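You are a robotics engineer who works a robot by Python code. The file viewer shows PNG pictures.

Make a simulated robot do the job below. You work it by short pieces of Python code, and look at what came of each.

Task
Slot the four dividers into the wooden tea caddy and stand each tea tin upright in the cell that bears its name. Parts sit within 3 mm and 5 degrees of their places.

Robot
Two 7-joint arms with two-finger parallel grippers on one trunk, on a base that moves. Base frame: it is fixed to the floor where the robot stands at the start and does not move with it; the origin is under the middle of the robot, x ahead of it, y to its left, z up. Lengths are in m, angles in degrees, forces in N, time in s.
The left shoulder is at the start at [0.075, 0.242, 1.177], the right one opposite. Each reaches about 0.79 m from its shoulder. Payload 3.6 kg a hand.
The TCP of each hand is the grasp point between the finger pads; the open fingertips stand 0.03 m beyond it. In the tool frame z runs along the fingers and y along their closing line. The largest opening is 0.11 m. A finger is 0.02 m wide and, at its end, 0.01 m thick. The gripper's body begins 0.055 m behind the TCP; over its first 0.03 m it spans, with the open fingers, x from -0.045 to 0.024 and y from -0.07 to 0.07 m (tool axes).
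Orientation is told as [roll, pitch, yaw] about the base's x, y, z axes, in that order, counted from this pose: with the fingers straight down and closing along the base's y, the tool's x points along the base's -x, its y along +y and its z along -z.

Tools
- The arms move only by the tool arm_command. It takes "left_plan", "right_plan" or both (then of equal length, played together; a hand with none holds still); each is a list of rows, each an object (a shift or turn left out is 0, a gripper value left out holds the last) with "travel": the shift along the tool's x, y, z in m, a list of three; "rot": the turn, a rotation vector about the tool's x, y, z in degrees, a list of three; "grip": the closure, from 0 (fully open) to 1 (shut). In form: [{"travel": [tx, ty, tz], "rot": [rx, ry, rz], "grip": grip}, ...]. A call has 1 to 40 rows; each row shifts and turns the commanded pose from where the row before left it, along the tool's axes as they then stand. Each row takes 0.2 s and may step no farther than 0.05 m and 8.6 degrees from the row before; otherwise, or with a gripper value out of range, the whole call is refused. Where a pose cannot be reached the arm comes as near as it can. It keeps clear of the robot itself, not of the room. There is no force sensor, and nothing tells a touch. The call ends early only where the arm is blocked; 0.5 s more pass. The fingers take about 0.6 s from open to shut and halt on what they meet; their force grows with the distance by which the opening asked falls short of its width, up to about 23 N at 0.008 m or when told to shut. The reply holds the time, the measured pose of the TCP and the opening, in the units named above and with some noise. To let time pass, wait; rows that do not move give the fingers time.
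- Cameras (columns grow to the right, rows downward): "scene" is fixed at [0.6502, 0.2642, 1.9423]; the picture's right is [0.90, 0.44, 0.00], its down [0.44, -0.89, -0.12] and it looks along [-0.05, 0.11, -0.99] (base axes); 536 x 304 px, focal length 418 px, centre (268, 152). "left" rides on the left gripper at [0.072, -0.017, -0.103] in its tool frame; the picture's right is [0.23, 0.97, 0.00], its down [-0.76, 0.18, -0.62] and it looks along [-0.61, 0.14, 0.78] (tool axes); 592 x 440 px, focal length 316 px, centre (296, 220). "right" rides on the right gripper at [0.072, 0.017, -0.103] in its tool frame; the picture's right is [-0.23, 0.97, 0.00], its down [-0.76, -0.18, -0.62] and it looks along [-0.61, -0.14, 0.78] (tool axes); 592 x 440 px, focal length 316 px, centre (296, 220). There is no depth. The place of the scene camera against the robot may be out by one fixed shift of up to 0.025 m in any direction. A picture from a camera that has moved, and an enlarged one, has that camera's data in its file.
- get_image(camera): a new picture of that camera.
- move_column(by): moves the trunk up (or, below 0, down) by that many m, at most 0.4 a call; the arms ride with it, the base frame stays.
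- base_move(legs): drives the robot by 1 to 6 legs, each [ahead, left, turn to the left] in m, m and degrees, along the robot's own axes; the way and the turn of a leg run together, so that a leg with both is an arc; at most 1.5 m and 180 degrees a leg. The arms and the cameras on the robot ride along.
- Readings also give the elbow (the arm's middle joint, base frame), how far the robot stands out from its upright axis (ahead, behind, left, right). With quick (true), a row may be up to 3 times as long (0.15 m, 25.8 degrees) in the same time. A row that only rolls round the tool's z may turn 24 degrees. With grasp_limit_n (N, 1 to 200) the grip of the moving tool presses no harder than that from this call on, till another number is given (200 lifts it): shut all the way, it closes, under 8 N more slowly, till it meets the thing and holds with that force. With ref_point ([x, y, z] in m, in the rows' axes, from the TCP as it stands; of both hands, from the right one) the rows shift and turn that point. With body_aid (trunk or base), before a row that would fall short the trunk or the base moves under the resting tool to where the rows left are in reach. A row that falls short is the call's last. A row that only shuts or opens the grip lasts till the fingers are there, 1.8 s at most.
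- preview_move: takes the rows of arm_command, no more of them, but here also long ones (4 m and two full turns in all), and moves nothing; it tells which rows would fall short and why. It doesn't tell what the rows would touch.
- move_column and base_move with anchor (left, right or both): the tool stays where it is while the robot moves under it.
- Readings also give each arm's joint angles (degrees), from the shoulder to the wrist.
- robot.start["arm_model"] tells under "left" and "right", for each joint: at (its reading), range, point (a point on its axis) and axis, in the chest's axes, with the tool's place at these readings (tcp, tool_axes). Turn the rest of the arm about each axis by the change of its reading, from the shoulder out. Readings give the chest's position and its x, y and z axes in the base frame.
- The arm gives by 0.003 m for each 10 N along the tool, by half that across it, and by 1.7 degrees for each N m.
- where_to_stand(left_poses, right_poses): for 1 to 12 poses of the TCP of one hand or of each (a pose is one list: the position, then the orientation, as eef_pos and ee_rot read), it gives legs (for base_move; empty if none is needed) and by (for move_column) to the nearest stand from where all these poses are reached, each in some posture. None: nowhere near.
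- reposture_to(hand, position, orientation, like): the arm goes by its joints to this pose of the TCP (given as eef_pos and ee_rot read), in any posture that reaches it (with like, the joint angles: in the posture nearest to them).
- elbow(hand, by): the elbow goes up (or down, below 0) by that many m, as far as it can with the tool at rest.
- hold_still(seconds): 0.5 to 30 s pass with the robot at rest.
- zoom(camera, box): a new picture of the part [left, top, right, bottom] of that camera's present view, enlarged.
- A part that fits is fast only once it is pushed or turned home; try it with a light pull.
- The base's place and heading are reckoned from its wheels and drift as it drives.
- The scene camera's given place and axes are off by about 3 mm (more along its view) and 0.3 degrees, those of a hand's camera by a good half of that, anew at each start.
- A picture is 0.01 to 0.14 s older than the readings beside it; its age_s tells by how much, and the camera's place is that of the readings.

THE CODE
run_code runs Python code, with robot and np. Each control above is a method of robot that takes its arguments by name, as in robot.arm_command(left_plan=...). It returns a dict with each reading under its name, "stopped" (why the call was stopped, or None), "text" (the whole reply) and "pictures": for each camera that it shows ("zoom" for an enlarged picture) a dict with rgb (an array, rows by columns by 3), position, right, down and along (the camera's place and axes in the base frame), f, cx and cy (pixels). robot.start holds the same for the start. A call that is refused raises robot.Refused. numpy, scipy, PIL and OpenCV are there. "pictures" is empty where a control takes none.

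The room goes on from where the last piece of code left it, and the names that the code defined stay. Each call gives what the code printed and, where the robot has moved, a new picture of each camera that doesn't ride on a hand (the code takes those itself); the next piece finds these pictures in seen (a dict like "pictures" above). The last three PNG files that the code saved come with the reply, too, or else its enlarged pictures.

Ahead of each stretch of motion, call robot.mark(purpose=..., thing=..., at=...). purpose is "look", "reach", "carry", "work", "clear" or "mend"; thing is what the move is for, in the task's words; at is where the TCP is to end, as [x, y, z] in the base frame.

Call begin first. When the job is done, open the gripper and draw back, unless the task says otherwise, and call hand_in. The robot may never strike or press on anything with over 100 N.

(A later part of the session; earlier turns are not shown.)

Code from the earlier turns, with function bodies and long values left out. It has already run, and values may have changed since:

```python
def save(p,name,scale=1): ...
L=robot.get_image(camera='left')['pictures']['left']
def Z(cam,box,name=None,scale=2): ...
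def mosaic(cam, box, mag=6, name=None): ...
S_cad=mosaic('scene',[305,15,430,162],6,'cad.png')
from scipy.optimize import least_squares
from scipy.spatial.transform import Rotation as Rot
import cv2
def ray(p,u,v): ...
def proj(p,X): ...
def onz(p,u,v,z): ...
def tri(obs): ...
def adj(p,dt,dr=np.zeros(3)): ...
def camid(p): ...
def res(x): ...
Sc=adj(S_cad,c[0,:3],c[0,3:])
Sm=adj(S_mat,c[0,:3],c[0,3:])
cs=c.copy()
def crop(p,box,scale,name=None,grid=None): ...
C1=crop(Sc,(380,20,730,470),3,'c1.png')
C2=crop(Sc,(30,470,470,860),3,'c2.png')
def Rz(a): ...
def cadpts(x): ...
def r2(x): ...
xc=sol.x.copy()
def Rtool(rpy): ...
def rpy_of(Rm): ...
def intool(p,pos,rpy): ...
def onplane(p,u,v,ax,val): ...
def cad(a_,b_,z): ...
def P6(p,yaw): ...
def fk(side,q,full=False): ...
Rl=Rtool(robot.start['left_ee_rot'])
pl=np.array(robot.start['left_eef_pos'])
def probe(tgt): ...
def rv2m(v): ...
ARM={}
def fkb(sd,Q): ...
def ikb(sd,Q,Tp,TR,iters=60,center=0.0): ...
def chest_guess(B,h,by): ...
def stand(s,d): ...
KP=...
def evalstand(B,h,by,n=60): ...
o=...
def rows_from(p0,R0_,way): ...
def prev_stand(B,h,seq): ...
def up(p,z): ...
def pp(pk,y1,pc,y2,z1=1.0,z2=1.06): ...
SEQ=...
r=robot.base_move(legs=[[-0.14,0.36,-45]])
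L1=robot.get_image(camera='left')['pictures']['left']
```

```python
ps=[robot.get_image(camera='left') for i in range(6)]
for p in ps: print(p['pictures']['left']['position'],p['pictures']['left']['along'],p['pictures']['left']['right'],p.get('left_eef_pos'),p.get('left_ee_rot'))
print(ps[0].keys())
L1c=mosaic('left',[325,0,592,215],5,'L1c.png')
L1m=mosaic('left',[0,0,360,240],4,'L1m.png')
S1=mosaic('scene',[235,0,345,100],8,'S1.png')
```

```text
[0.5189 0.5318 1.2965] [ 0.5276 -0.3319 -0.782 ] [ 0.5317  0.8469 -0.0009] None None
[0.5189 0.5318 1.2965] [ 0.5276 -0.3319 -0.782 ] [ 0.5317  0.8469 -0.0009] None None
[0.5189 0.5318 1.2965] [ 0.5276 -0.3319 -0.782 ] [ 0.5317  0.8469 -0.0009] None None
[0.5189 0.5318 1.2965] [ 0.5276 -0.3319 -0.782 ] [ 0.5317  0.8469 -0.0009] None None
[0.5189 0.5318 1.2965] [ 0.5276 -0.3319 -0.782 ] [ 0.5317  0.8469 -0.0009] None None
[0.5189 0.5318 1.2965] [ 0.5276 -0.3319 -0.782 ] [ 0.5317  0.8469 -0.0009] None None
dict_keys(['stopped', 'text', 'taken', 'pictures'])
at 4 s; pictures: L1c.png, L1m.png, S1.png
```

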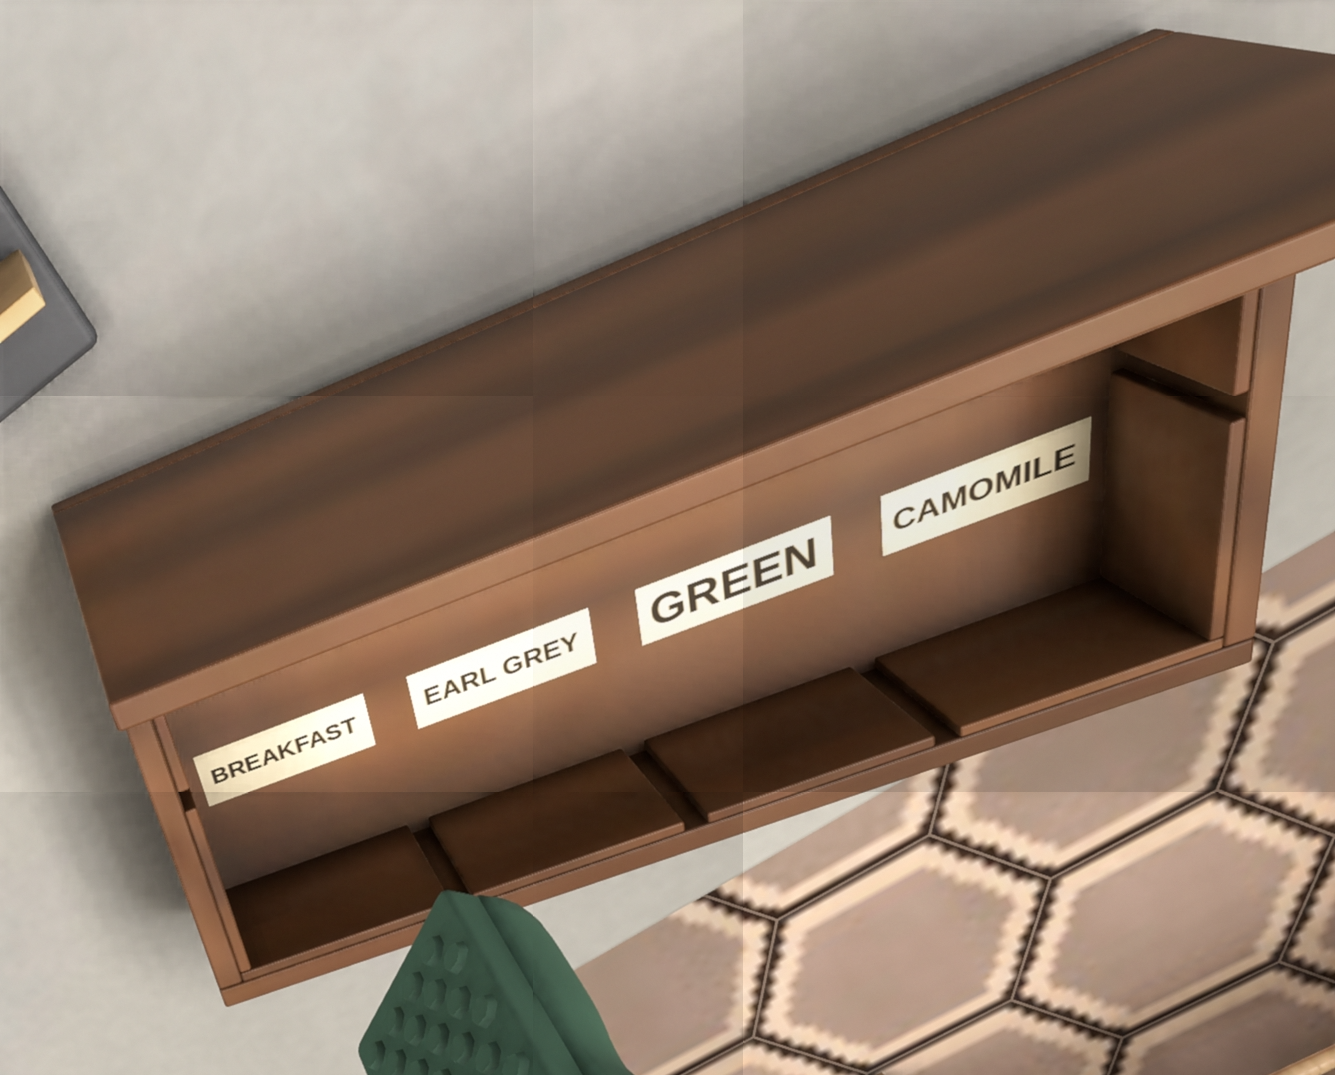

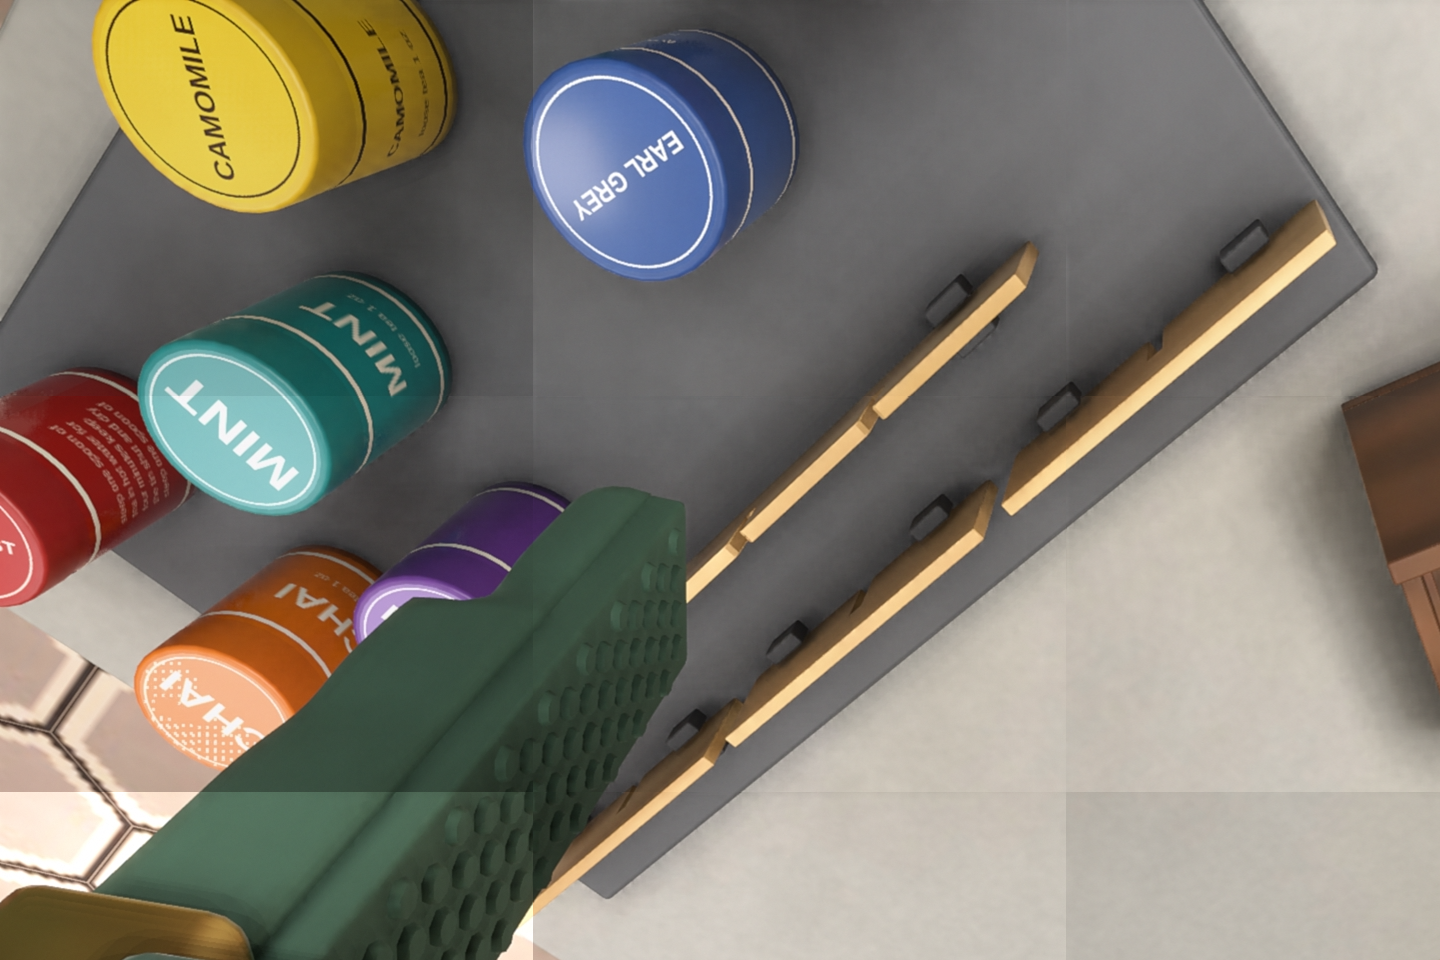

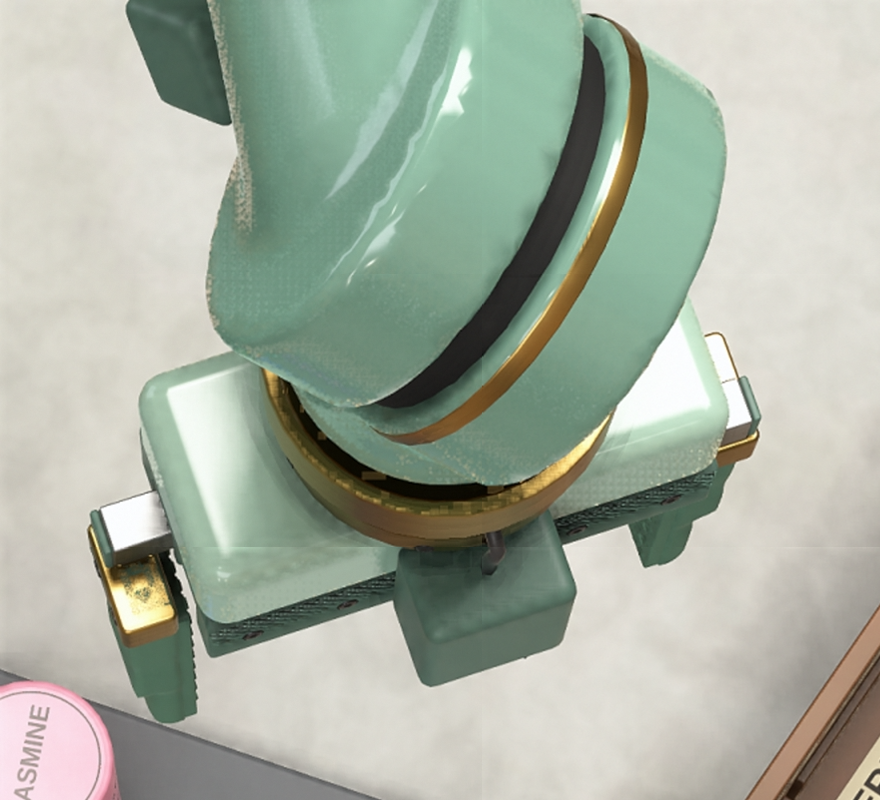

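```python
from scipy.ndimage import map_coordinates,gaussian_filter,gaussian_filter1d
def gray(p): return p['rgb'].astype(float)@[0.3,0.5,0.2]
def edge_pts(g,a,b,w=5,n=30,m=0.12,sign=0,sig=1.0):
    a=np.array(a,float);b=np.array(b,float);d=(b-a)/np.linalg.norm(b-a);nn=np.array([-d[1],d[0]]);out=[]
    s=np.arange(-w,w+0.01,0.25)
    for t in np.linspace(m,1-m,n):
        c=a+(b-a)*t
        pr=0
        for k in(-1.5,-0.5,0.5,1.5):
            X=c+k*d+s[:,None]*nn;pr=pr+map_coordinates(g,[X[:,1]-.5,X[:,0]-.5],order=1,mode='nearest')
        gr=gaussian_filter1d(pr/4,sig*4,order=1,mode='nearest')*4
        gr=np.abs(gr) if sign==0 else gr*sign
        i=int(np.argmax(gr))
        if 0<i<len(s)-1 and gr[i]>1.0:
            o=0.5*(gr[i-1]-gr[i+1])/(gr[i-1]-2*gr[i]+gr[i+1]);out.append(c+(s[i]+o*0.25)*nn)
    return np.array(out)
def fitline(P):
    k=np.ones(len(P),bool)
    for it in range(5):
        c=P[k].mean(0);nn=np.linalg.svd(P[k]-c)[2][1];e=(P-c)@nn;k=np.abs(e)<max(0.3,2.5*np.median(np.abs(e))*1.48)
    return np.r_[nn,-nn@c]
def quad(p,cs_,w=5):
    g=gray(p);ls=[fitline(edge_pts(g,cs_[i],cs_[(i+1)%4],w)) for i in range(4)]
    o=[np.cross(ls[i-1],ls[i]) for i in range(4)];return np.array([v[:2]/v[2] for v in o])
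# label corners in order (+b,-a),(+b,+a),(-b,+a),(-b,-a)
labS={'camo':[(538,286),(572,308),(509,401),(475,379)],'green':[(459,402),(493,425),(430,519),(396,496)],'earl':[(380,520),(414,543),(349,638),(315,615)],
'jas':[(415,206),(449,228),(386,321),(352,299)],'mint':[(337,322),(371,344),(306,438),(272,415)],'berry':[(257,438),(291,461),(225,556),(192,533)]}
labS={k:quad(S_cad,v,3) for k,v in labS.items()}
labL1={'camo':[(1091,417),(1089,481),(884,556),(881,496)],'green':[(831,516),(834,574),(642,645),(635,590)],'earl':[(589,608),(597,662),(417,728),(406,677)],'break':[(363,694),(376,744),(208,806),(193,758)]}
labL1={k:quad(L1c,v,3) for k,v in labL1.items()}
def tocad(X,x=None):
    x=xc if x is None else x
    return (np.asarray(X)-[x[0],x[1],0])@Rz(x[2])
for k,v in labS.items(): print(k,(tocad([onz(Sc,*uv,0.8487) for uv in v])[:,:2]*1000).round(1).tolist())
for k,v in labL1.items(): print('L1',k,(tocad([onz(L1c,*uv,0.8487) for uv in v])[:,:2]*1000).round(1).tolist())
```

```text
camo [[13.6, 124.4], [31.9, 124.4], [31.9, 71.8], [13.6, 71.7]]
green [[13.6, 58.7], [31.9, 58.8], [31.9, 6.1], [13.6, 6.1]]
earl [[13.6, -6.8], [31.9, -6.8], [31.9, -59.5], [13.6, -59.5]]
jas [[-52.0, 124.3], [-33.7, 124.3], [-33.7, 71.6], [-52.0, 71.6]]
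mint [[-52.0, 58.6], [-33.7, 58.7], [-33.7, 6.1], [-52.0, 6.1]]
berry [[-52.0, -6.9], [-33.6, -6.9], [-33.7, -59.5], [-52.0, -59.5]]
L1 camo [[16.0, 123.8], [34.4, 123.8], [34.4, 71.1], [16.0, 71.1]]
L1 green [[16.0, 58.1], [34.4, 58.1], [34.4, 5.4], [16.0, 5.4]]
L1 earl [[16.0, -7.5], [34.4, -7.5], [34.4, -60.2], [15.9, -60.2]]
L1 break [[15.9, -73.1], [34.4, -73.2], [34.3, -125.8], [16.0, -125.9]]
at 4 s; pictures: none, as the robot has not moved
```

```python
d=Rz(xc[2])@np.array([-0.00245,0.0006,0]);L1a=adj(L1c,d);L1ma=adj(L1m,d)
for nm,o in {'board out':[(C2,162,362),(L1a,111,704)],'board in':[(C2,203,388),(L1a,117,729)],'bottom':[(C2,57,555),(L1a,52,507)],'farR':[(C2,972,1070),(L1a,226,1006)],'farL':[(C1,978,838),(L1a,1251,660)],
 'slotL a+':[(C1,527,627),(L1a,1231,419)],'slotL a-':[(C1,489,600),(L1a,1234,394)],'slotR a-':[(C2,551,702),(L1a,189,790)],'slotR a+':[(C2,591,729),(L1a,196,811)]}.items():
    X,e=tri(o);print(nm,(tocad(X)*1000).round(1),e)
for uv in [(682,829),(707,819),(934,742),(961,733),(466,897)]: print((tocad(onz(L1a,*uv,0.898))*1000).round(1))
for nm,o in {'s1L':[(Sm,914,192),(L1ma,1331,238)],'s1R':[(Sm,814,489),(L1ma,1007,510)],'s2L':[(Sm,803,507),(L1ma,978,535)],'s2R':[(Sm,701,804),(L1ma,730,743)],'LL':[(Sm,746,325),(L1ma,1020,284)],'matB':[(Sm,972,232),(L1ma,1378,270)]}.items(): print(nm,*tri(o))
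```

```text
board out [ -74.1 -139.7  973. ] [0.1, 0.1]
board in [ -67.9 -140.   973.3] [0.3, 0.3]
bottom [ -73.5 -139.8  841.2] [0.2, 0.2]
farR [  73.6 -139.8  895.3] [0.2, 0.2]
farL [ 73.5 139.  895.3] [0.1, 0.1]
slotL a+ [  3.4 129.5 893.5] [0.2, 0.2]
slotL a- [ -3.3 129.2 894.4] [0.0, 0.0]
slotR a- [  -3.6 -129.7  896.4] [0.1, 0.1]
slotR a+ [   3.2 -129.8  897. ] [0.2, 0.2]
[ 63.6  -5.2 898. ]
[ 63.1   1.6 898. ]
[ 63.3  60.6 898. ]
[ 63.4  67.3 898. ]
[ 61.7 -65.3 898. ]
s1L [0.6096 0.5243 0.892 ] [0.1, 0.1]
s1R [0.6274 0.3917 0.8833] [0.3, 0.3]
s2L [0.6268 0.3815 0.8928] [0.1, 0.1]
s2R [0.643  0.2513 0.8919] [0.3, 0.3]
LL [0.5711 0.4405 0.8936] [0.3, 0.3]
matB [0.6384 0.5322 0.841 ] [0.1, 0.1]
at 4 s; pictures: none, as the robot has not moved
```

```python
print(onz(Sm,293,0,0.841),onz(Sm,0,820,0.841))
h0=-45.1;th=-83-h0;ch=np.array([0.008-0.008,0.655-0.3767,0])
v=Rz(-(h0+th/2))@ch/np.sinc(th/2/180);print(v)
r=robot.base_move(legs=[[float(v[0]),float(v[1]),th]])
print(r['text'])
last=r
L2=robot.get_image(camera='left')['pictures']['left'];save(L2,'L2.png',2)
```

```text
[0.3168 0.4927 0.841 ] [0.3729 0.1102 0.841 ]
[-0.2549  0.124   0.    ]
time: 6.5
left_eef_pos: [0.5342, 0.4083, 1.194]
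left_ee_rot: [-0.1, 0.0, -81.6]
left_gripper_width: 0.1102
left_joint angles: [29.4, 131.9, -15.2, 107.1, 163.9, -106.7, 36.8]
left_elbow: [0.4859, 0.6941, 1.3776]
right_eef_pos: [0.127, 0.2607, 1.2161]
right_ee_rot: [0.0, 0.0, -81.5]
right_gripper_width: 0.1101
right_joint angles: [136.9, 0.0, -94.5, 77.6, -90.3, 115.5, -141.0]
right_elbow: [-0.1579, 0.3015, 1.368]
trunk travel left (down, up): [-0.293, 0.47]
robot x, y, heading: [0.0071, 0.6558, -81.5]
stands out: [0.465, 0.32, 0.558, 0.301]
chest position: [0.0146, 0.5985, 1.1795]
chest axes: [[0.1455, -0.9774, -0.1536], [0.9891, 0.1473, -0.0004], [0.023, -0.1518, 0.9881]]
at 6 s; pictures: scene, L2.png
```

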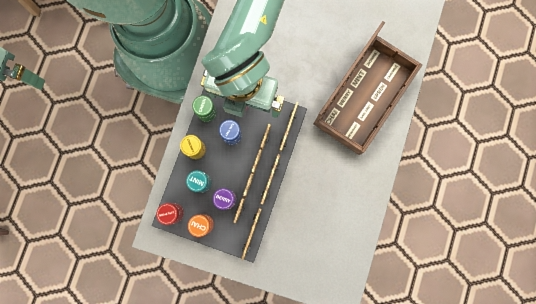

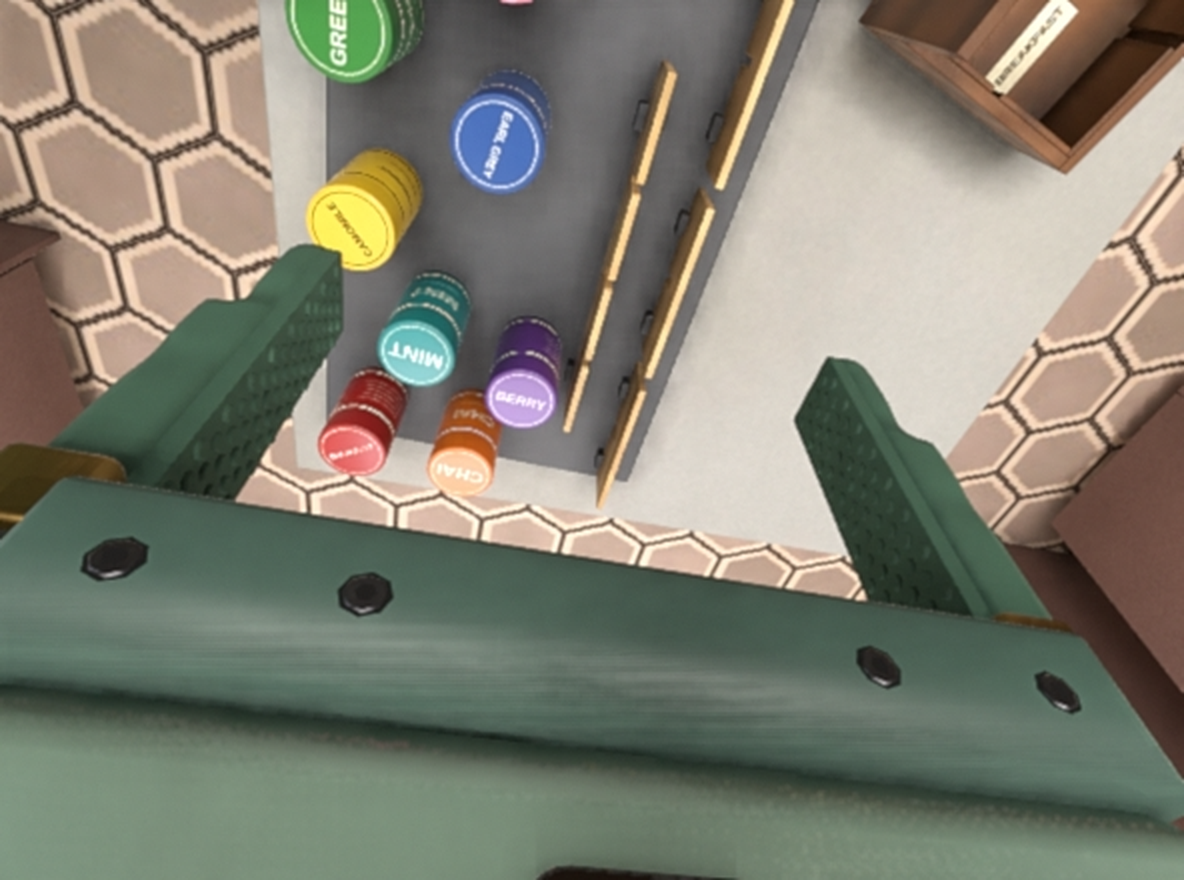

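```python
def rect(p,c,yaw,sx,sy,res=0.0001):
    # orthoimage on the horizontal plane through c; columns along local x, rows along -local y
    xs=np.arange(-sx,sx+res/2,res);ys=np.arange(sy,-sy-res/2,-res)
    G=np.stack(np.meshgrid(xs,ys),-1);X=np.concatenate([G,np.zeros(G.shape[:2]+(1,))],-1)@Rz(yaw).T+np.asarray(c)
    uv=proj(p,X).astype(np.float32)-0.5
    return cv2.remap(p['rgb'],uv[...,0],uv[...,1],cv2.INTER_CUBIC)
def samp(p,g,X):
    uv=proj(p,X);return map_coordinates(g,[uv[...,1]-.5,uv[...,0]-.5],order=1,cval=np.nan)
def look(cam,p0,X,rad):
    # enlarged picture round a 3D point; p0 is the camera's present full picture
    uv=proj(p0,X);d=(np.asarray(X)-p0['position'])@p0['along'];H,W=p0['rgb'].shape[:2]
    h=max(rad*p0['f']/d*2,H/6);h=min(h,H);w=h*W/H
    x=np.clip(uv[0]-w/2,0,W-w);y=np.clip(uv[1]-h/2,0,H-h)
    return robot.zoom(camera=cam,box=[float(x),float(y),float(x+w),float(y+h)])['pictures']['zoom']
def ring(p,c,dark,r0=0.0213,search=0.005):
    g=gaussian_filter(gray(p),0.6);c=np.array(c,float);an=np.radians(np.arange(0,360,4));U=np.stack([np.cos(an),np.sin(an),0*an],1);sg=-1 if dark else 1
    def ridge(cc,rr):
        f=lambda r: samp(p,g,cc+U[:,None]*r[None,:,None])
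        return sg*np.minimum(sg*(f(rr)-f(rr-0.0009)),sg*(f(rr)-f(rr+0.0009)))*sg
    best=(-1e9,c)
    for dx in np.arange(-search,search+1e-9,0.0004):
        for dy in np.arange(-search,search+1e-9,0.0004):
            cc=c+[dx,dy,0];s=np.nanmean(np.clip(ridge(cc,np.array([r0-.0003,r0,r0+.0003])).max(1),0,25))
            if s>best[0]: best=(s,cc)
    c=best[1];rr=np.arange(r0-0.001,r0+0.001,0.00004)
    for it in range(2):
        v=np.nan_to_num(gaussian_filter1d(ridge(c,rr),3,axis=1));i=v.argmax(1);ok=(v.max(1)>4)&(i>0)&(i<len(rr)-1)
        if ok.sum()<20: return None,0,0,0
        s=least_squares(lambda x:(rr[i][ok]-x[2]-U[ok,:2]@x[:2])*1000,[0,0,r0],loss='soft_l1',f_scale=0.05,x_scale=1e-3)
        c=c+[s.x[0],s.x[1],0]
    return c,s.x[2],ok.sum(),np.median(np.abs(s.fun))
TIN0={'green':[0.4053,0.4021],'jas':[0.4741,0.4654],'earl':[0.493,0.3775],'camo':[0.4249,0.3017],'mint':[0.4786,0.2307],'break':[0.4505,0.1299],'chai':[0.532,0.1386],'berry':list(onz(Sm,470,772,0.9323)[:2])}
DARK={'jas','camo'}
tinS={}
for k,v in TIN0.items():
    c,rr,n,e=ring(Sm,[*v,0.9323],k in DARK,search=0.002);print(k,c,rr,n,e);tinS[k]=proj(Sm,c)
L2m=mosaic('left',[130,0,420,260],5,'L2m.png')
tinL2={}
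for k,v in TIN0.items():
    if k=='jas': continue
    c,rr,n,e=ring(L2m,[*v,0.9323],k in DARK,search=0.008);print('L2',k,c,rr,n,e, None if c is None else c[:2]-v)
    if c is not None: tinL2[k]=proj(L2m,c)
```

```text
green [0.4056 0.4025 0.9323] 0.021517739233943126 90 0.019965077706357012
jas [0.474  0.4658 0.9323] 0.021499168582313193 90 0.038506791919407285
earl [0.4928 0.3774 0.9323] 0.021524125532423753 90 0.021424809267243584
camo [0.4256 0.3016 0.9323] 0.021474649846766534 90 0.023287241725910433
mint [0.4787 0.2313 0.9323] 0.021513402576023518 90 0.02315793050756431
break [0.4509 0.1299 0.9323] 0.021490666694906974 90 0.030516684885331227
chai [0.5321 0.1387 0.9323] 0.021499740674045593 90 0.00400879151043616
berry [0.5556 0.2216 0.9323] 0.021524332633935214 90 0.01852930128404226
L2 green [0.4063 0.4019 0.9323] 0.02140021508859431 57 0.017290828928459845 [ 0.001  -0.0002]
L2 earl [0.4931 0.3769 0.9323] 0.02140929629117132 90 0.012918156265361526 [ 0.0001 -0.0006]
L2 camo [0.4263 0.3014 0.9323] 0.021394666477320717 81 0.017019587849365626 [ 0.0014 -0.0003]
L2 mint [0.4794 0.2315 0.9323] 0.021397723899322145 90 0.01721411271683332 [0.0008 0.0008]
L2 break [0.4518 0.1305 0.9323] 0.02139972394486034 90 0.019940878526981176 [0.0013 0.0006]
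L2 chai [0.5327 0.1393 0.9323] 0.021412279576348642 90 0.01049383748244313 [0.0007 0.0007]
L2 berry [0.5559 0.2218 0.9323] 0.02140878394789508 90 0.014122275407676462 [ 0.0004 -0.0004]
at 6 s; pictures: L2m.png
```

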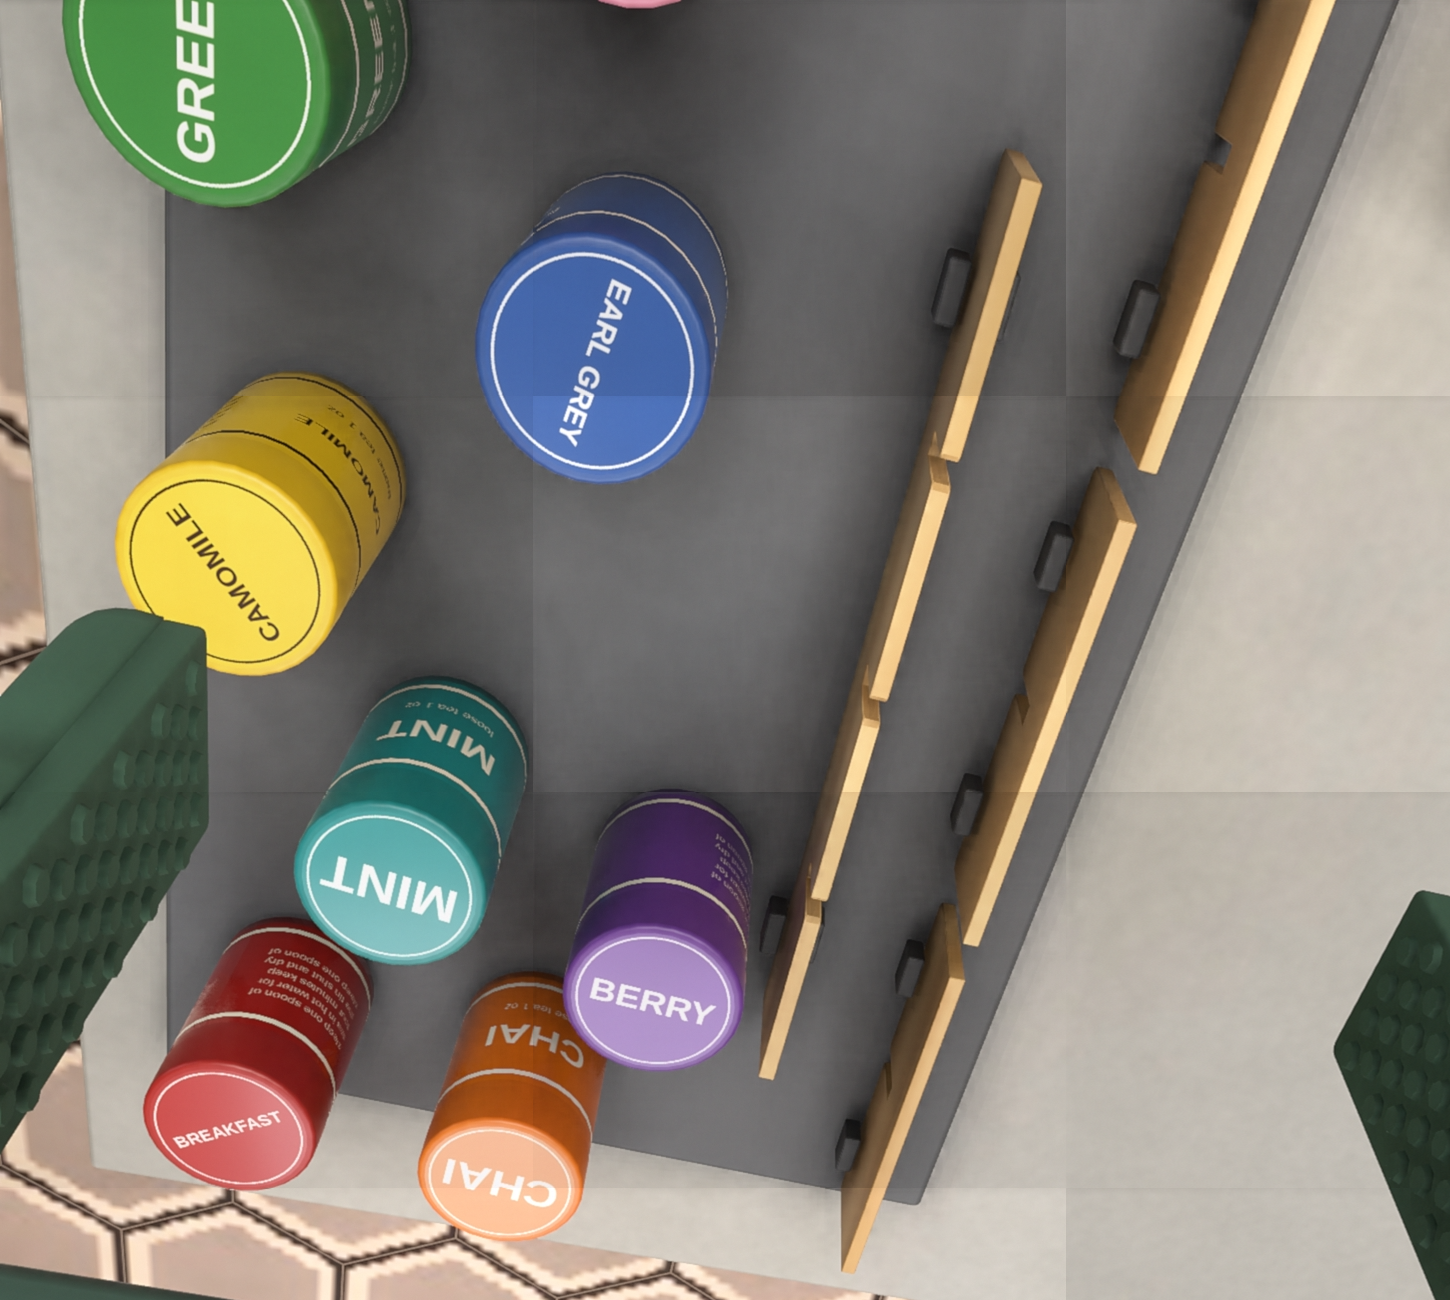

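```python
def tick(im,sx,sy,res,step=0.01):
    im=im.copy()
    for x in np.arange(-np.floor(sx/step)*step,sx,step):
        u=int(round((x+sx)/res));cv2.line(im,(u,0),(u,8),(255,0,0),1);cv2.putText(im,f"{x*1000:.0f}",(u-10,20),0,0.35,(255,0,0),1)
    v=int(round(sy/res));cv2.line(im,(0,v),(12,v),(255,0,0),1);cv2.line(im,(im.shape[1]-12,v),(im.shape[1],v),(255,0,0),1)
    return im
DV={'long':([0.5873,0.3105],97.15),'s1':([0.6182,0.4579],97.15),'s2':([0.635,0.316],97.15),'s3':([0.6523,0.1745],97.15)}
ims=[]
for p in (Sm,L2m):
    ims.append(tick(rect(p,[*DV['long'][0],0.8935],97.15,0.14,0.012,0.0002),0.14,0.012,0.0002))
for k in ('s1','s2','s3'):
    ims.append(np.hstack([tick(rect(p,[*DV[k][0],0.8935],97.15,0.07,0.012,0.0002),0.07,0.012,0.0002) for p in (Sm,L2m)])[:,:ims[0].shape[1]])
save(np.vstack(ims),'dv.png')
```

```text
at 6 s; pictures: dv.png
```

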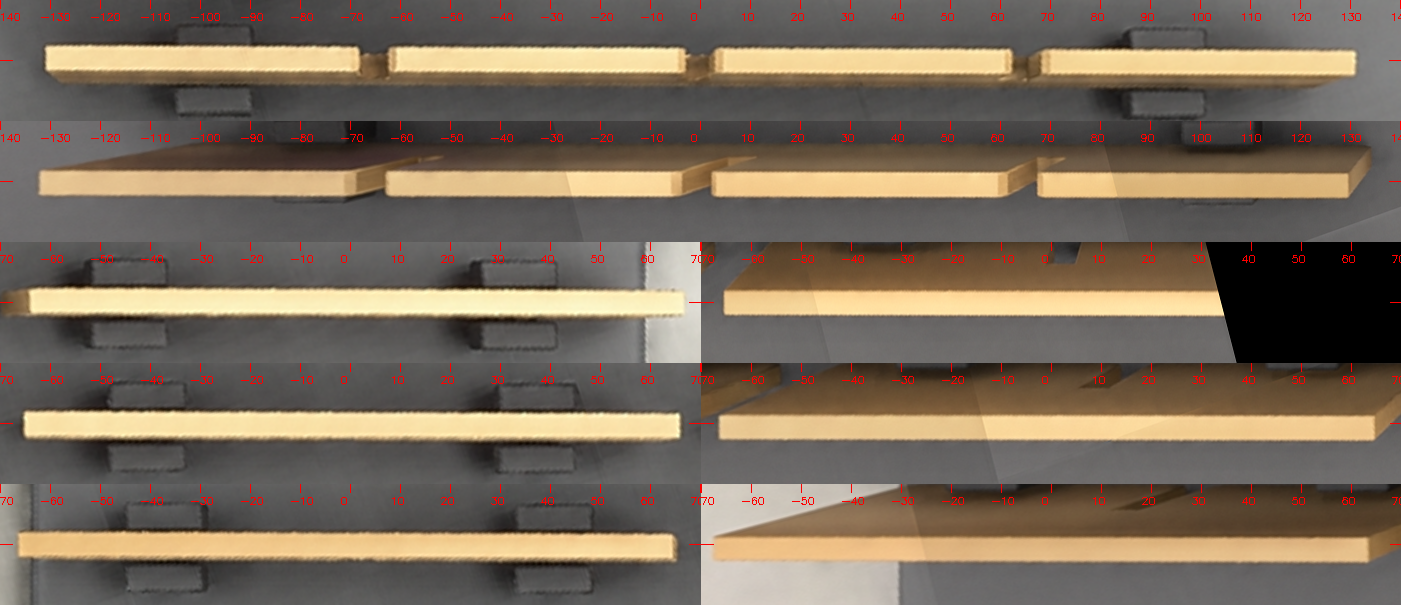

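```python
Lt=intool(L,robot.start['left_eef_pos'],robot.start['left_ee_rot']);print({k:Lt[k] for k in('position','right','down','along')})
Lt2=intool(L2,last['left_eef_pos'],last['left_ee_rot']);print({k:Lt2[k] for k in('position','right','down','along')})
for uv in [(65,478),(1085,643),(0,548),(1184,790),(0,685),(1184,826)]: print(uv,onplane(Lt,uv[0]/2,uv[1]/2,0,0.024))
S1a=adj(S1,cs[0,:3],cs[0,3:]);S1t=intool(S1a,np.array([0.5809,0.4903,1.1944])+d,[0,0,-45.3])
for nm,uv,z in [('plate',(212,657),-0.055),('plate',(718,483),-0.055),('body',(205,620),-0.085),('body',(140,385),-0.10),('body',(728,430),-0.10),('gold',(128,645),-0.047),('gold',(88,540),-0.047),('gold',(760,445),-0.047),('tip',(160,722),0.027),('tip',(198,712),0.027),('tip',(650,567),0.027),('tip',(686,550),0.027),('cube',(428,686),-0.085),('cube',(565,645),-0.085),('cube',(575,590),-0.115),('cam',(127,10),-0.115),('cam',(160,92),-0.10),('cam',(228,124),-0.10)]:
    print(nm,uv,onplane(S1t,*uv,2,z))
S2=mosaic('scene',[190,40,300,130],8,'S2.png')
z=mosaic('left',[0,200,100,360],4);z2=mosaic('left',[490,280,592,440],4);save(np.hstack([z['rgb'],z2['rgb']]),'body.png')
```

```text
{'position': array([ 0.0712, -0.0165, -0.1023]), 'right': array([ 0.2249,  0.9744, -0.001 ]), 'down': array([-0.7606,  0.1749, -0.6252]), 'along': array([-0.6089,  0.1413,  0.7804])}
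{'position': array([ 0.0728, -0.0158, -0.1031]), 'right': array([ 0.2282,  0.9737, -0.0017]), 'down': array([-0.7612,  0.1773, -0.6238]), 'along': array([-0.6071,  0.1436,  0.7816])}
(65, 478) [ 0.024  -0.0535 -0.0606]
(1085, 643) [ 0.024   0.0502 -0.062 ]
(0, 548) [ 0.024  -0.0533 -0.0687]
(1184, 790) [ 0.024   0.0498 -0.0773]
(0, 685) [ 0.024  -0.0463 -0.0794]
(1184, 826) [ 0.024   0.047  -0.0805]
plate (212, 657) [-0.0222 -0.0544 -0.055 ]
plate (718, 483) [-0.0199  0.0603 -0.055 ]
body (205, 620) [-0.023  -0.0557 -0.085 ]
body (140, 385) [ 0.0228 -0.0541 -0.1   ]
body (728, 430) [-0.0232  0.0547 -0.1   ]
gold (128, 645) [-0.0116 -0.07   -0.047 ]
gold (88, 540) [ 0.0132 -0.0709 -0.047 ]
gold (760, 445) [-0.0124  0.0737 -0.047 ]
tip (160, 722) [-0.0098 -0.0644  0.027 ]
tip (198, 712) [-0.0103 -0.0551  0.027 ]
tip (650, 567) [-0.0106  0.0583  0.027 ]
tip (686, 550) [-0.0093  0.0678  0.027 ]
cube (428, 686) [-0.0503 -0.0171 -0.085 ]
cube (565, 645) [-0.051   0.0121 -0.085 ]
cube (575, 590) [-0.0489  0.012  -0.115 ]
cam (127, 10) [ 0.0915 -0.0337 -0.115 ]
cam (160, 92) [ 0.0802 -0.031  -0.1   ]
cam (228, 124) [ 0.0694 -0.02   -0.1   ]
at 6 s; pictures: S2.png, body.png
```

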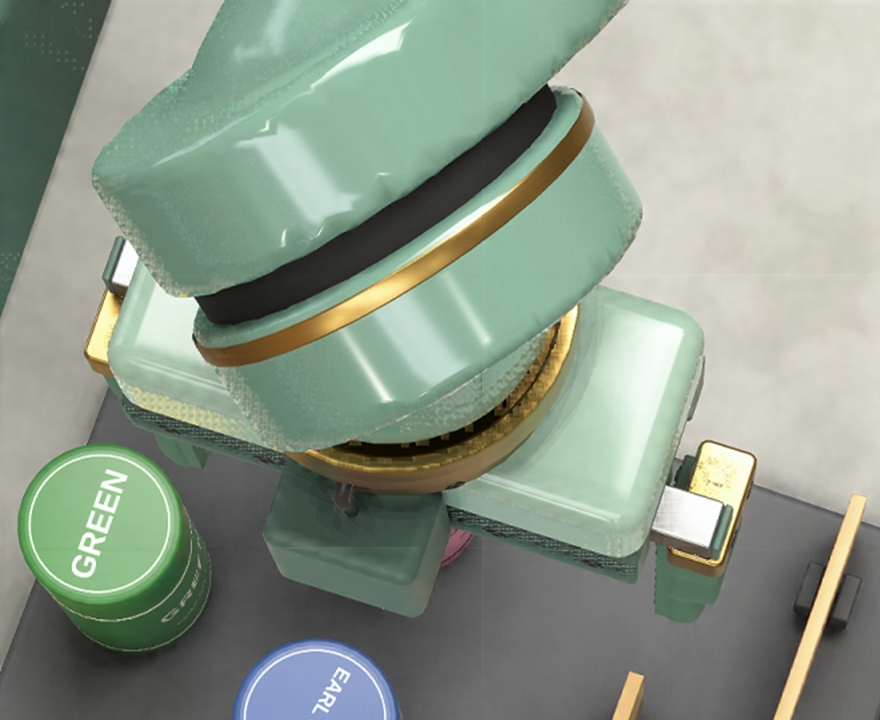

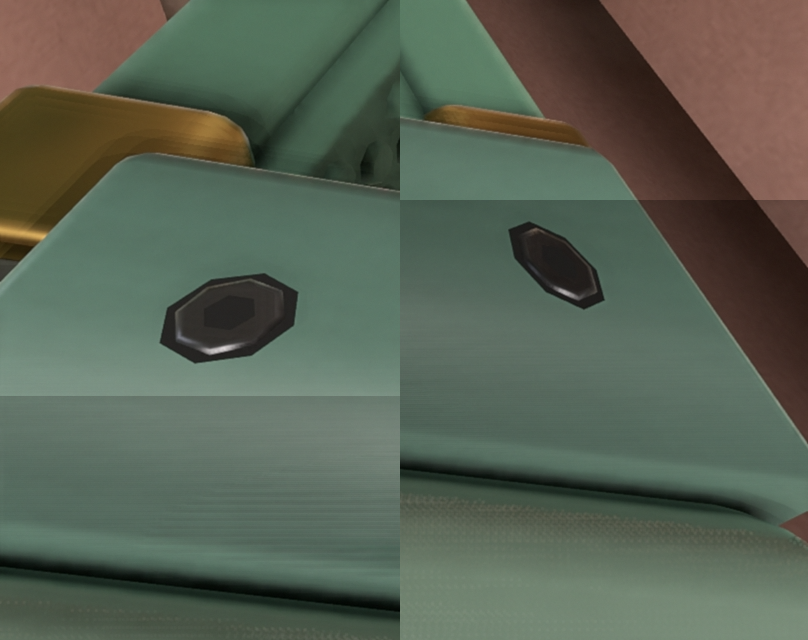

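```python
from scipy.spatial.transform import Slerp
class H: pass
H.p=np.array([0.5342,0.4083,1.194]);H.R=Rtool([0,0,-81.55]);H.g=0.0;H.log=[]
def gw(w): return float(np.clip(1-w/0.1102,0,1))
def blend(P,rad):
    P=[np.array(p,float) for p in P];out=[P[0]];idx=[0]
    for i in range(1,len(P)-1):
        a,b,c=P[i-1],P[i],P[i+1];r_=rad[i-1] if hasattr(rad,'__len__') else rad
        la,lc=np.linalg.norm(a-b),np.linalg.norm(c-b)
        ra=min(r_,la*(0.95 if i==1 else 0.5));rc=min(r_,lc*(0.95 if i==len(P)-2 else 0.5))
        A_,C_=b+(a-b)/la*ra,b+(c-b)/lc*rc
        for j,t in enumerate(np.linspace(0,1,21)):
            out.append((1-t)**2*A_+2*t*(1-t)*b+t*t*C_)
            if j==10: idx.append(len(out)-1)
    out.append(P[-1]);idx.append(len(out)-1);out=np.array(out)
    s=np.r_[0,np.cumsum(np.linalg.norm(np.diff(out,axis=0),axis=1))]
    return out,s,s[idx]
def plan(way,R1=None,g1=None,rad=0.04,vmax=0.042,v0=0.012,v1=0.008,acc=0.012,rspan=None,gspan=None,wmax=8.0,n_min=1):
    # way: points after the present one. rspan/gspan: (metres after the start, metres before the end) over which the hand turns / the grip changes
    R1=H.R if R1 is None else R1;g1=H.g if g1 is None else g1
    C,s,sw=blend([H.p]+list(way),rad);Ls=s[-1]
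    rv=Rot.from_matrix(H.R.T@R1).as_rotvec();ang=np.degrees(np.linalg.norm(rv))
    ss=np.linspace(0,Ls,600)
    def frac(sp,x,smooth):
        a,b=(0,Ls) if sp is None else (sp[0],Ls-sp[1]);t=np.clip((x-a)/max(b-a,1e-9),0,1)
        return 0.5*t+0.5*t*t*(3-2*t) if smooth else t
    v=np.minimum(vmax,np.minimum(np.sqrt(v0**2+2*acc*ss),np.sqrt(v1**2+2*acc*(Ls-ss))))
    if ang>0.01: v=np.minimum(v,wmax/np.maximum(np.gradient(frac(rspan,ss,1)*ang,ss),1e-6))
    for i in range(1,len(v)): v[i]=min(v[i],np.sqrt(v[i-1]**2+2*acc*(ss[1]-ss[0])))
    for i in range(len(v)-2,-1,-1): v[i]=min(v[i],np.sqrt(v[i+1]**2+2*acc*(ss[1]-ss[0])))
    T=np.r_[0,np.cumsum(np.diff(ss)/(0.5*(v[1:]+v[:-1])))];n=max(n_min,int(np.ceil(T[-1])))
    si=np.interp(np.arange(1,n+1)*T[-1]/n,T,ss)
    return [(np.array([np.interp(x,s,C[:,k]) for k in range(3)]),H.R@rv2m(rv*frac(rspan,x,1)),H.g+(g1-H.g)*frac(gspan,x,0)) for x in si]
def torows(pl_):
    rows=rows_from(H.p,H.R,[(p,R_) for p,R_,g in pl_])
    for r_,(p,R_,g) in zip(rows,pl_): r_['grip']=float(np.clip(g,0,1))
    return rows
def check(pl_):
    t=robot.preview_move(left_plan=torows(pl_))['text'];return t
def go(pl_,**kw):
    global last
    t=check(pl_)
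    if 'every row is in reach' not in t: raise RuntimeError(t)
    r=robot.arm_command(left_plan=torows(pl_),**kw);last=r
    H.p,H.R,H.g=pl_[-1]
    e=np.array(r['left_eef_pos'])-H.p;er=np.degrees(Rot.from_matrix(Rtool(r['left_ee_rot'])@H.R.T).as_rotvec())
    H.log.append((H.p.copy(),H.R.copy(),r))
    print(f"rows {len(pl_)} t={r['time']} pos {r['left_eef_pos']} rot {r['left_ee_rot']} err(mm) {(e*1000).round(1)} erot {er.round(2)} w {r['left_gripper_width']} stopped {r['stopped']}")
    print('   q',r['left_joint angles'],'elbow',r['left_elbow'],'chest',r['chest position'])
    return r
def hold(g,n=1): return [(H.p.copy(),H.R.copy(),g)]*n
def lp(): return robot.get_image(camera='left')['pictures']['left']
def sp(): return robot.get_image(camera='scene')['pictures']['scene']
gL=np.array([0.5877,0.3095,0.899])
pl1=plan([gL+[0,0,0.12],gL+[0,0,0.045]],Rtool([0,0,-82.9]),gw(0.04),rad=0.07,rspan=(0,0.04))
print(len(pl1),check(pl1))
robot.mark(purpose='reach',thing='long divider',at=gL.round(4).tolist())
r=go(pl1);print(r['text']);print(list(r['pictures']))
L3=lp();save(L3,'L3.png',2);print({k:v for k,v in intool(L3,r['left_eef_pos'],r['left_ee_rot']).items() if k!='rgb'})
```

```text
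9 every row is in reach
rows 9 t=9.1 pos [0.5895, 0.3108, 0.9445] rot [-0.2, 0.1, -82.7] err(mm) [1.8 1.3 0.5] erot [0.07 0.21 0.2 ] w 0.0399 stopped None
   q [-24.2, 110.7, 7.9, 94.2, 128.1, -74.4, 27.1] elbow [0.5583, 0.5714, 1.2594] chest [0.0139, 0.5973, 1.1799]
time: 9.1
left_eef_pos: [0.5895, 0.3108, 0.9445]
left_ee_rot: [-0.2, 0.1, -82.7]
left_gripper_width: 0.0399
left_joint angles: [-24.2, 110.7, 7.9, 94.2, 128.1, -74.4, 27.1]
left_elbow: [0.5583, 0.5714, 1.2594]
right_eef_pos: [0.127, 0.2596, 1.2145]
right_ee_rot: [0.0, 0.1, -81.5]
right_gripper_width: 0.1101
right_joint angles: [136.9, 0.0, -94.5, 77.6, -90.3, 115.5, -141.0]
right_elbow: [-0.1579, 0.3015, 1.368]
left joints allow a turn about the tool's z of: [210.0, -180.0]
trunk travel left (down, up): [-0.293, 0.47]
robot x, y, heading: [0.007, 0.6556, -81.5]
stands out: [0.479, 0.319, 0.605, 0.301]
chest position: [0.0139, 0.5973, 1.1799]
chest axes: [[0.1457, -0.9773, -0.1541], [0.9891, 0.1475, -0.0002], [0.023, -0.1523, 0.9881]]
[]
{'position': array([ 0.0749, -0.0178, -0.1018]), 'right': array([ 0.2276,  0.9737, -0.0038]), 'down': array([-0.7612,  0.1755, -0.6243]), 'along': array([-0.6072,  0.1449,  0.7811]), 'f': 316.1, 'cx': 296.0, 'cy': 220.0, 'age_s': 0.036}
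at 9 s; pictures: scene, L3.png
```

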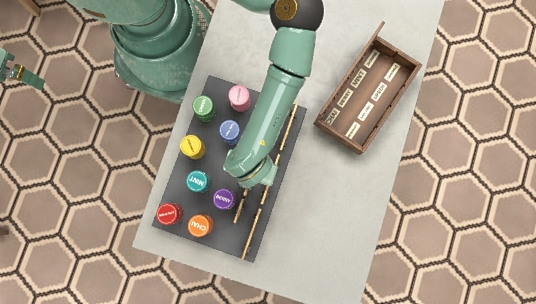

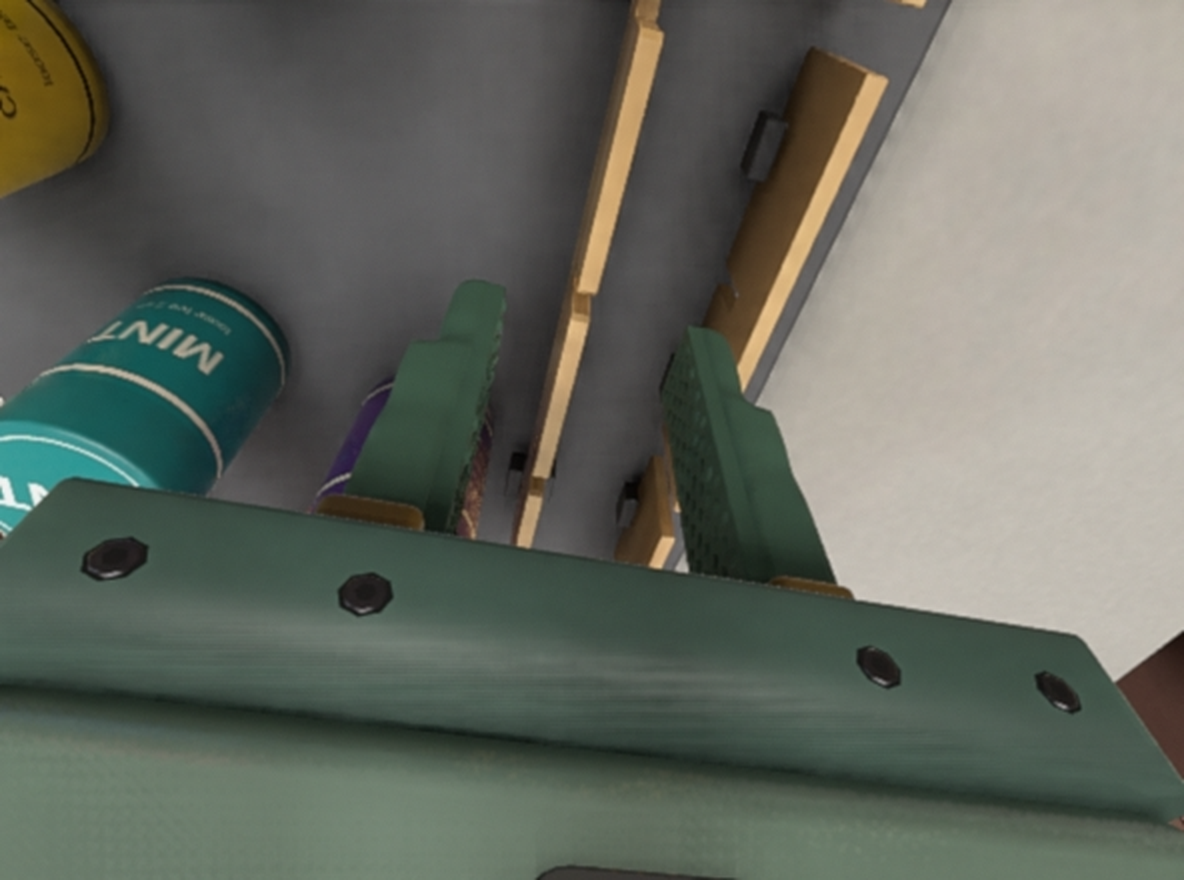

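```python
RC=[robot.get_image(camera='right')['pictures']['right']];print(RC[0]['position'],RC[0]['along'])
print('L3',L3['position'],L3['along'],L3['right'])
def camtool(p,P,Rm): return Rm.T@(p['position']-P),Rm.T@np.stack([p['right'],p['down'],p['along']],1)
print(camtool(L3,H.p,H.R))
L3m=mosaic('left',[220,0,460,300],4,'L3m.png')
ims=[tick(rect(p,[*DV['long'][0],0.8925],97.15,0.14,0.012,0.0002),0.14,0.012,0.0002) for p in (Sm,L2m,L3m)]
ims+=[tick(rect(p,[*DV['s2'][0],0.8925],97.15,0.14,0.012,0.0002),0.14,0.012,0.0002) for p in (Sm,L2m,L3m)]
save(np.vstack(ims),'dv.png')
```

```text
[0.134  0.3328 1.3207] [-0.0516 -0.6201 -0.7829]
L3 [0.5627 0.3827 1.0465] [ 0.218  -0.5829 -0.7827] [0.9369 0.3495 0.0008]
(array([ 0.0757, -0.0158, -0.1025]), array([[ 0.231 , -0.7616, -0.6054],
       [ 0.9729,  0.1803,  0.1443],
       [-0.0008, -0.6224,  0.7827]]))
at 9 s; pictures: L3m.png, dv.png
```

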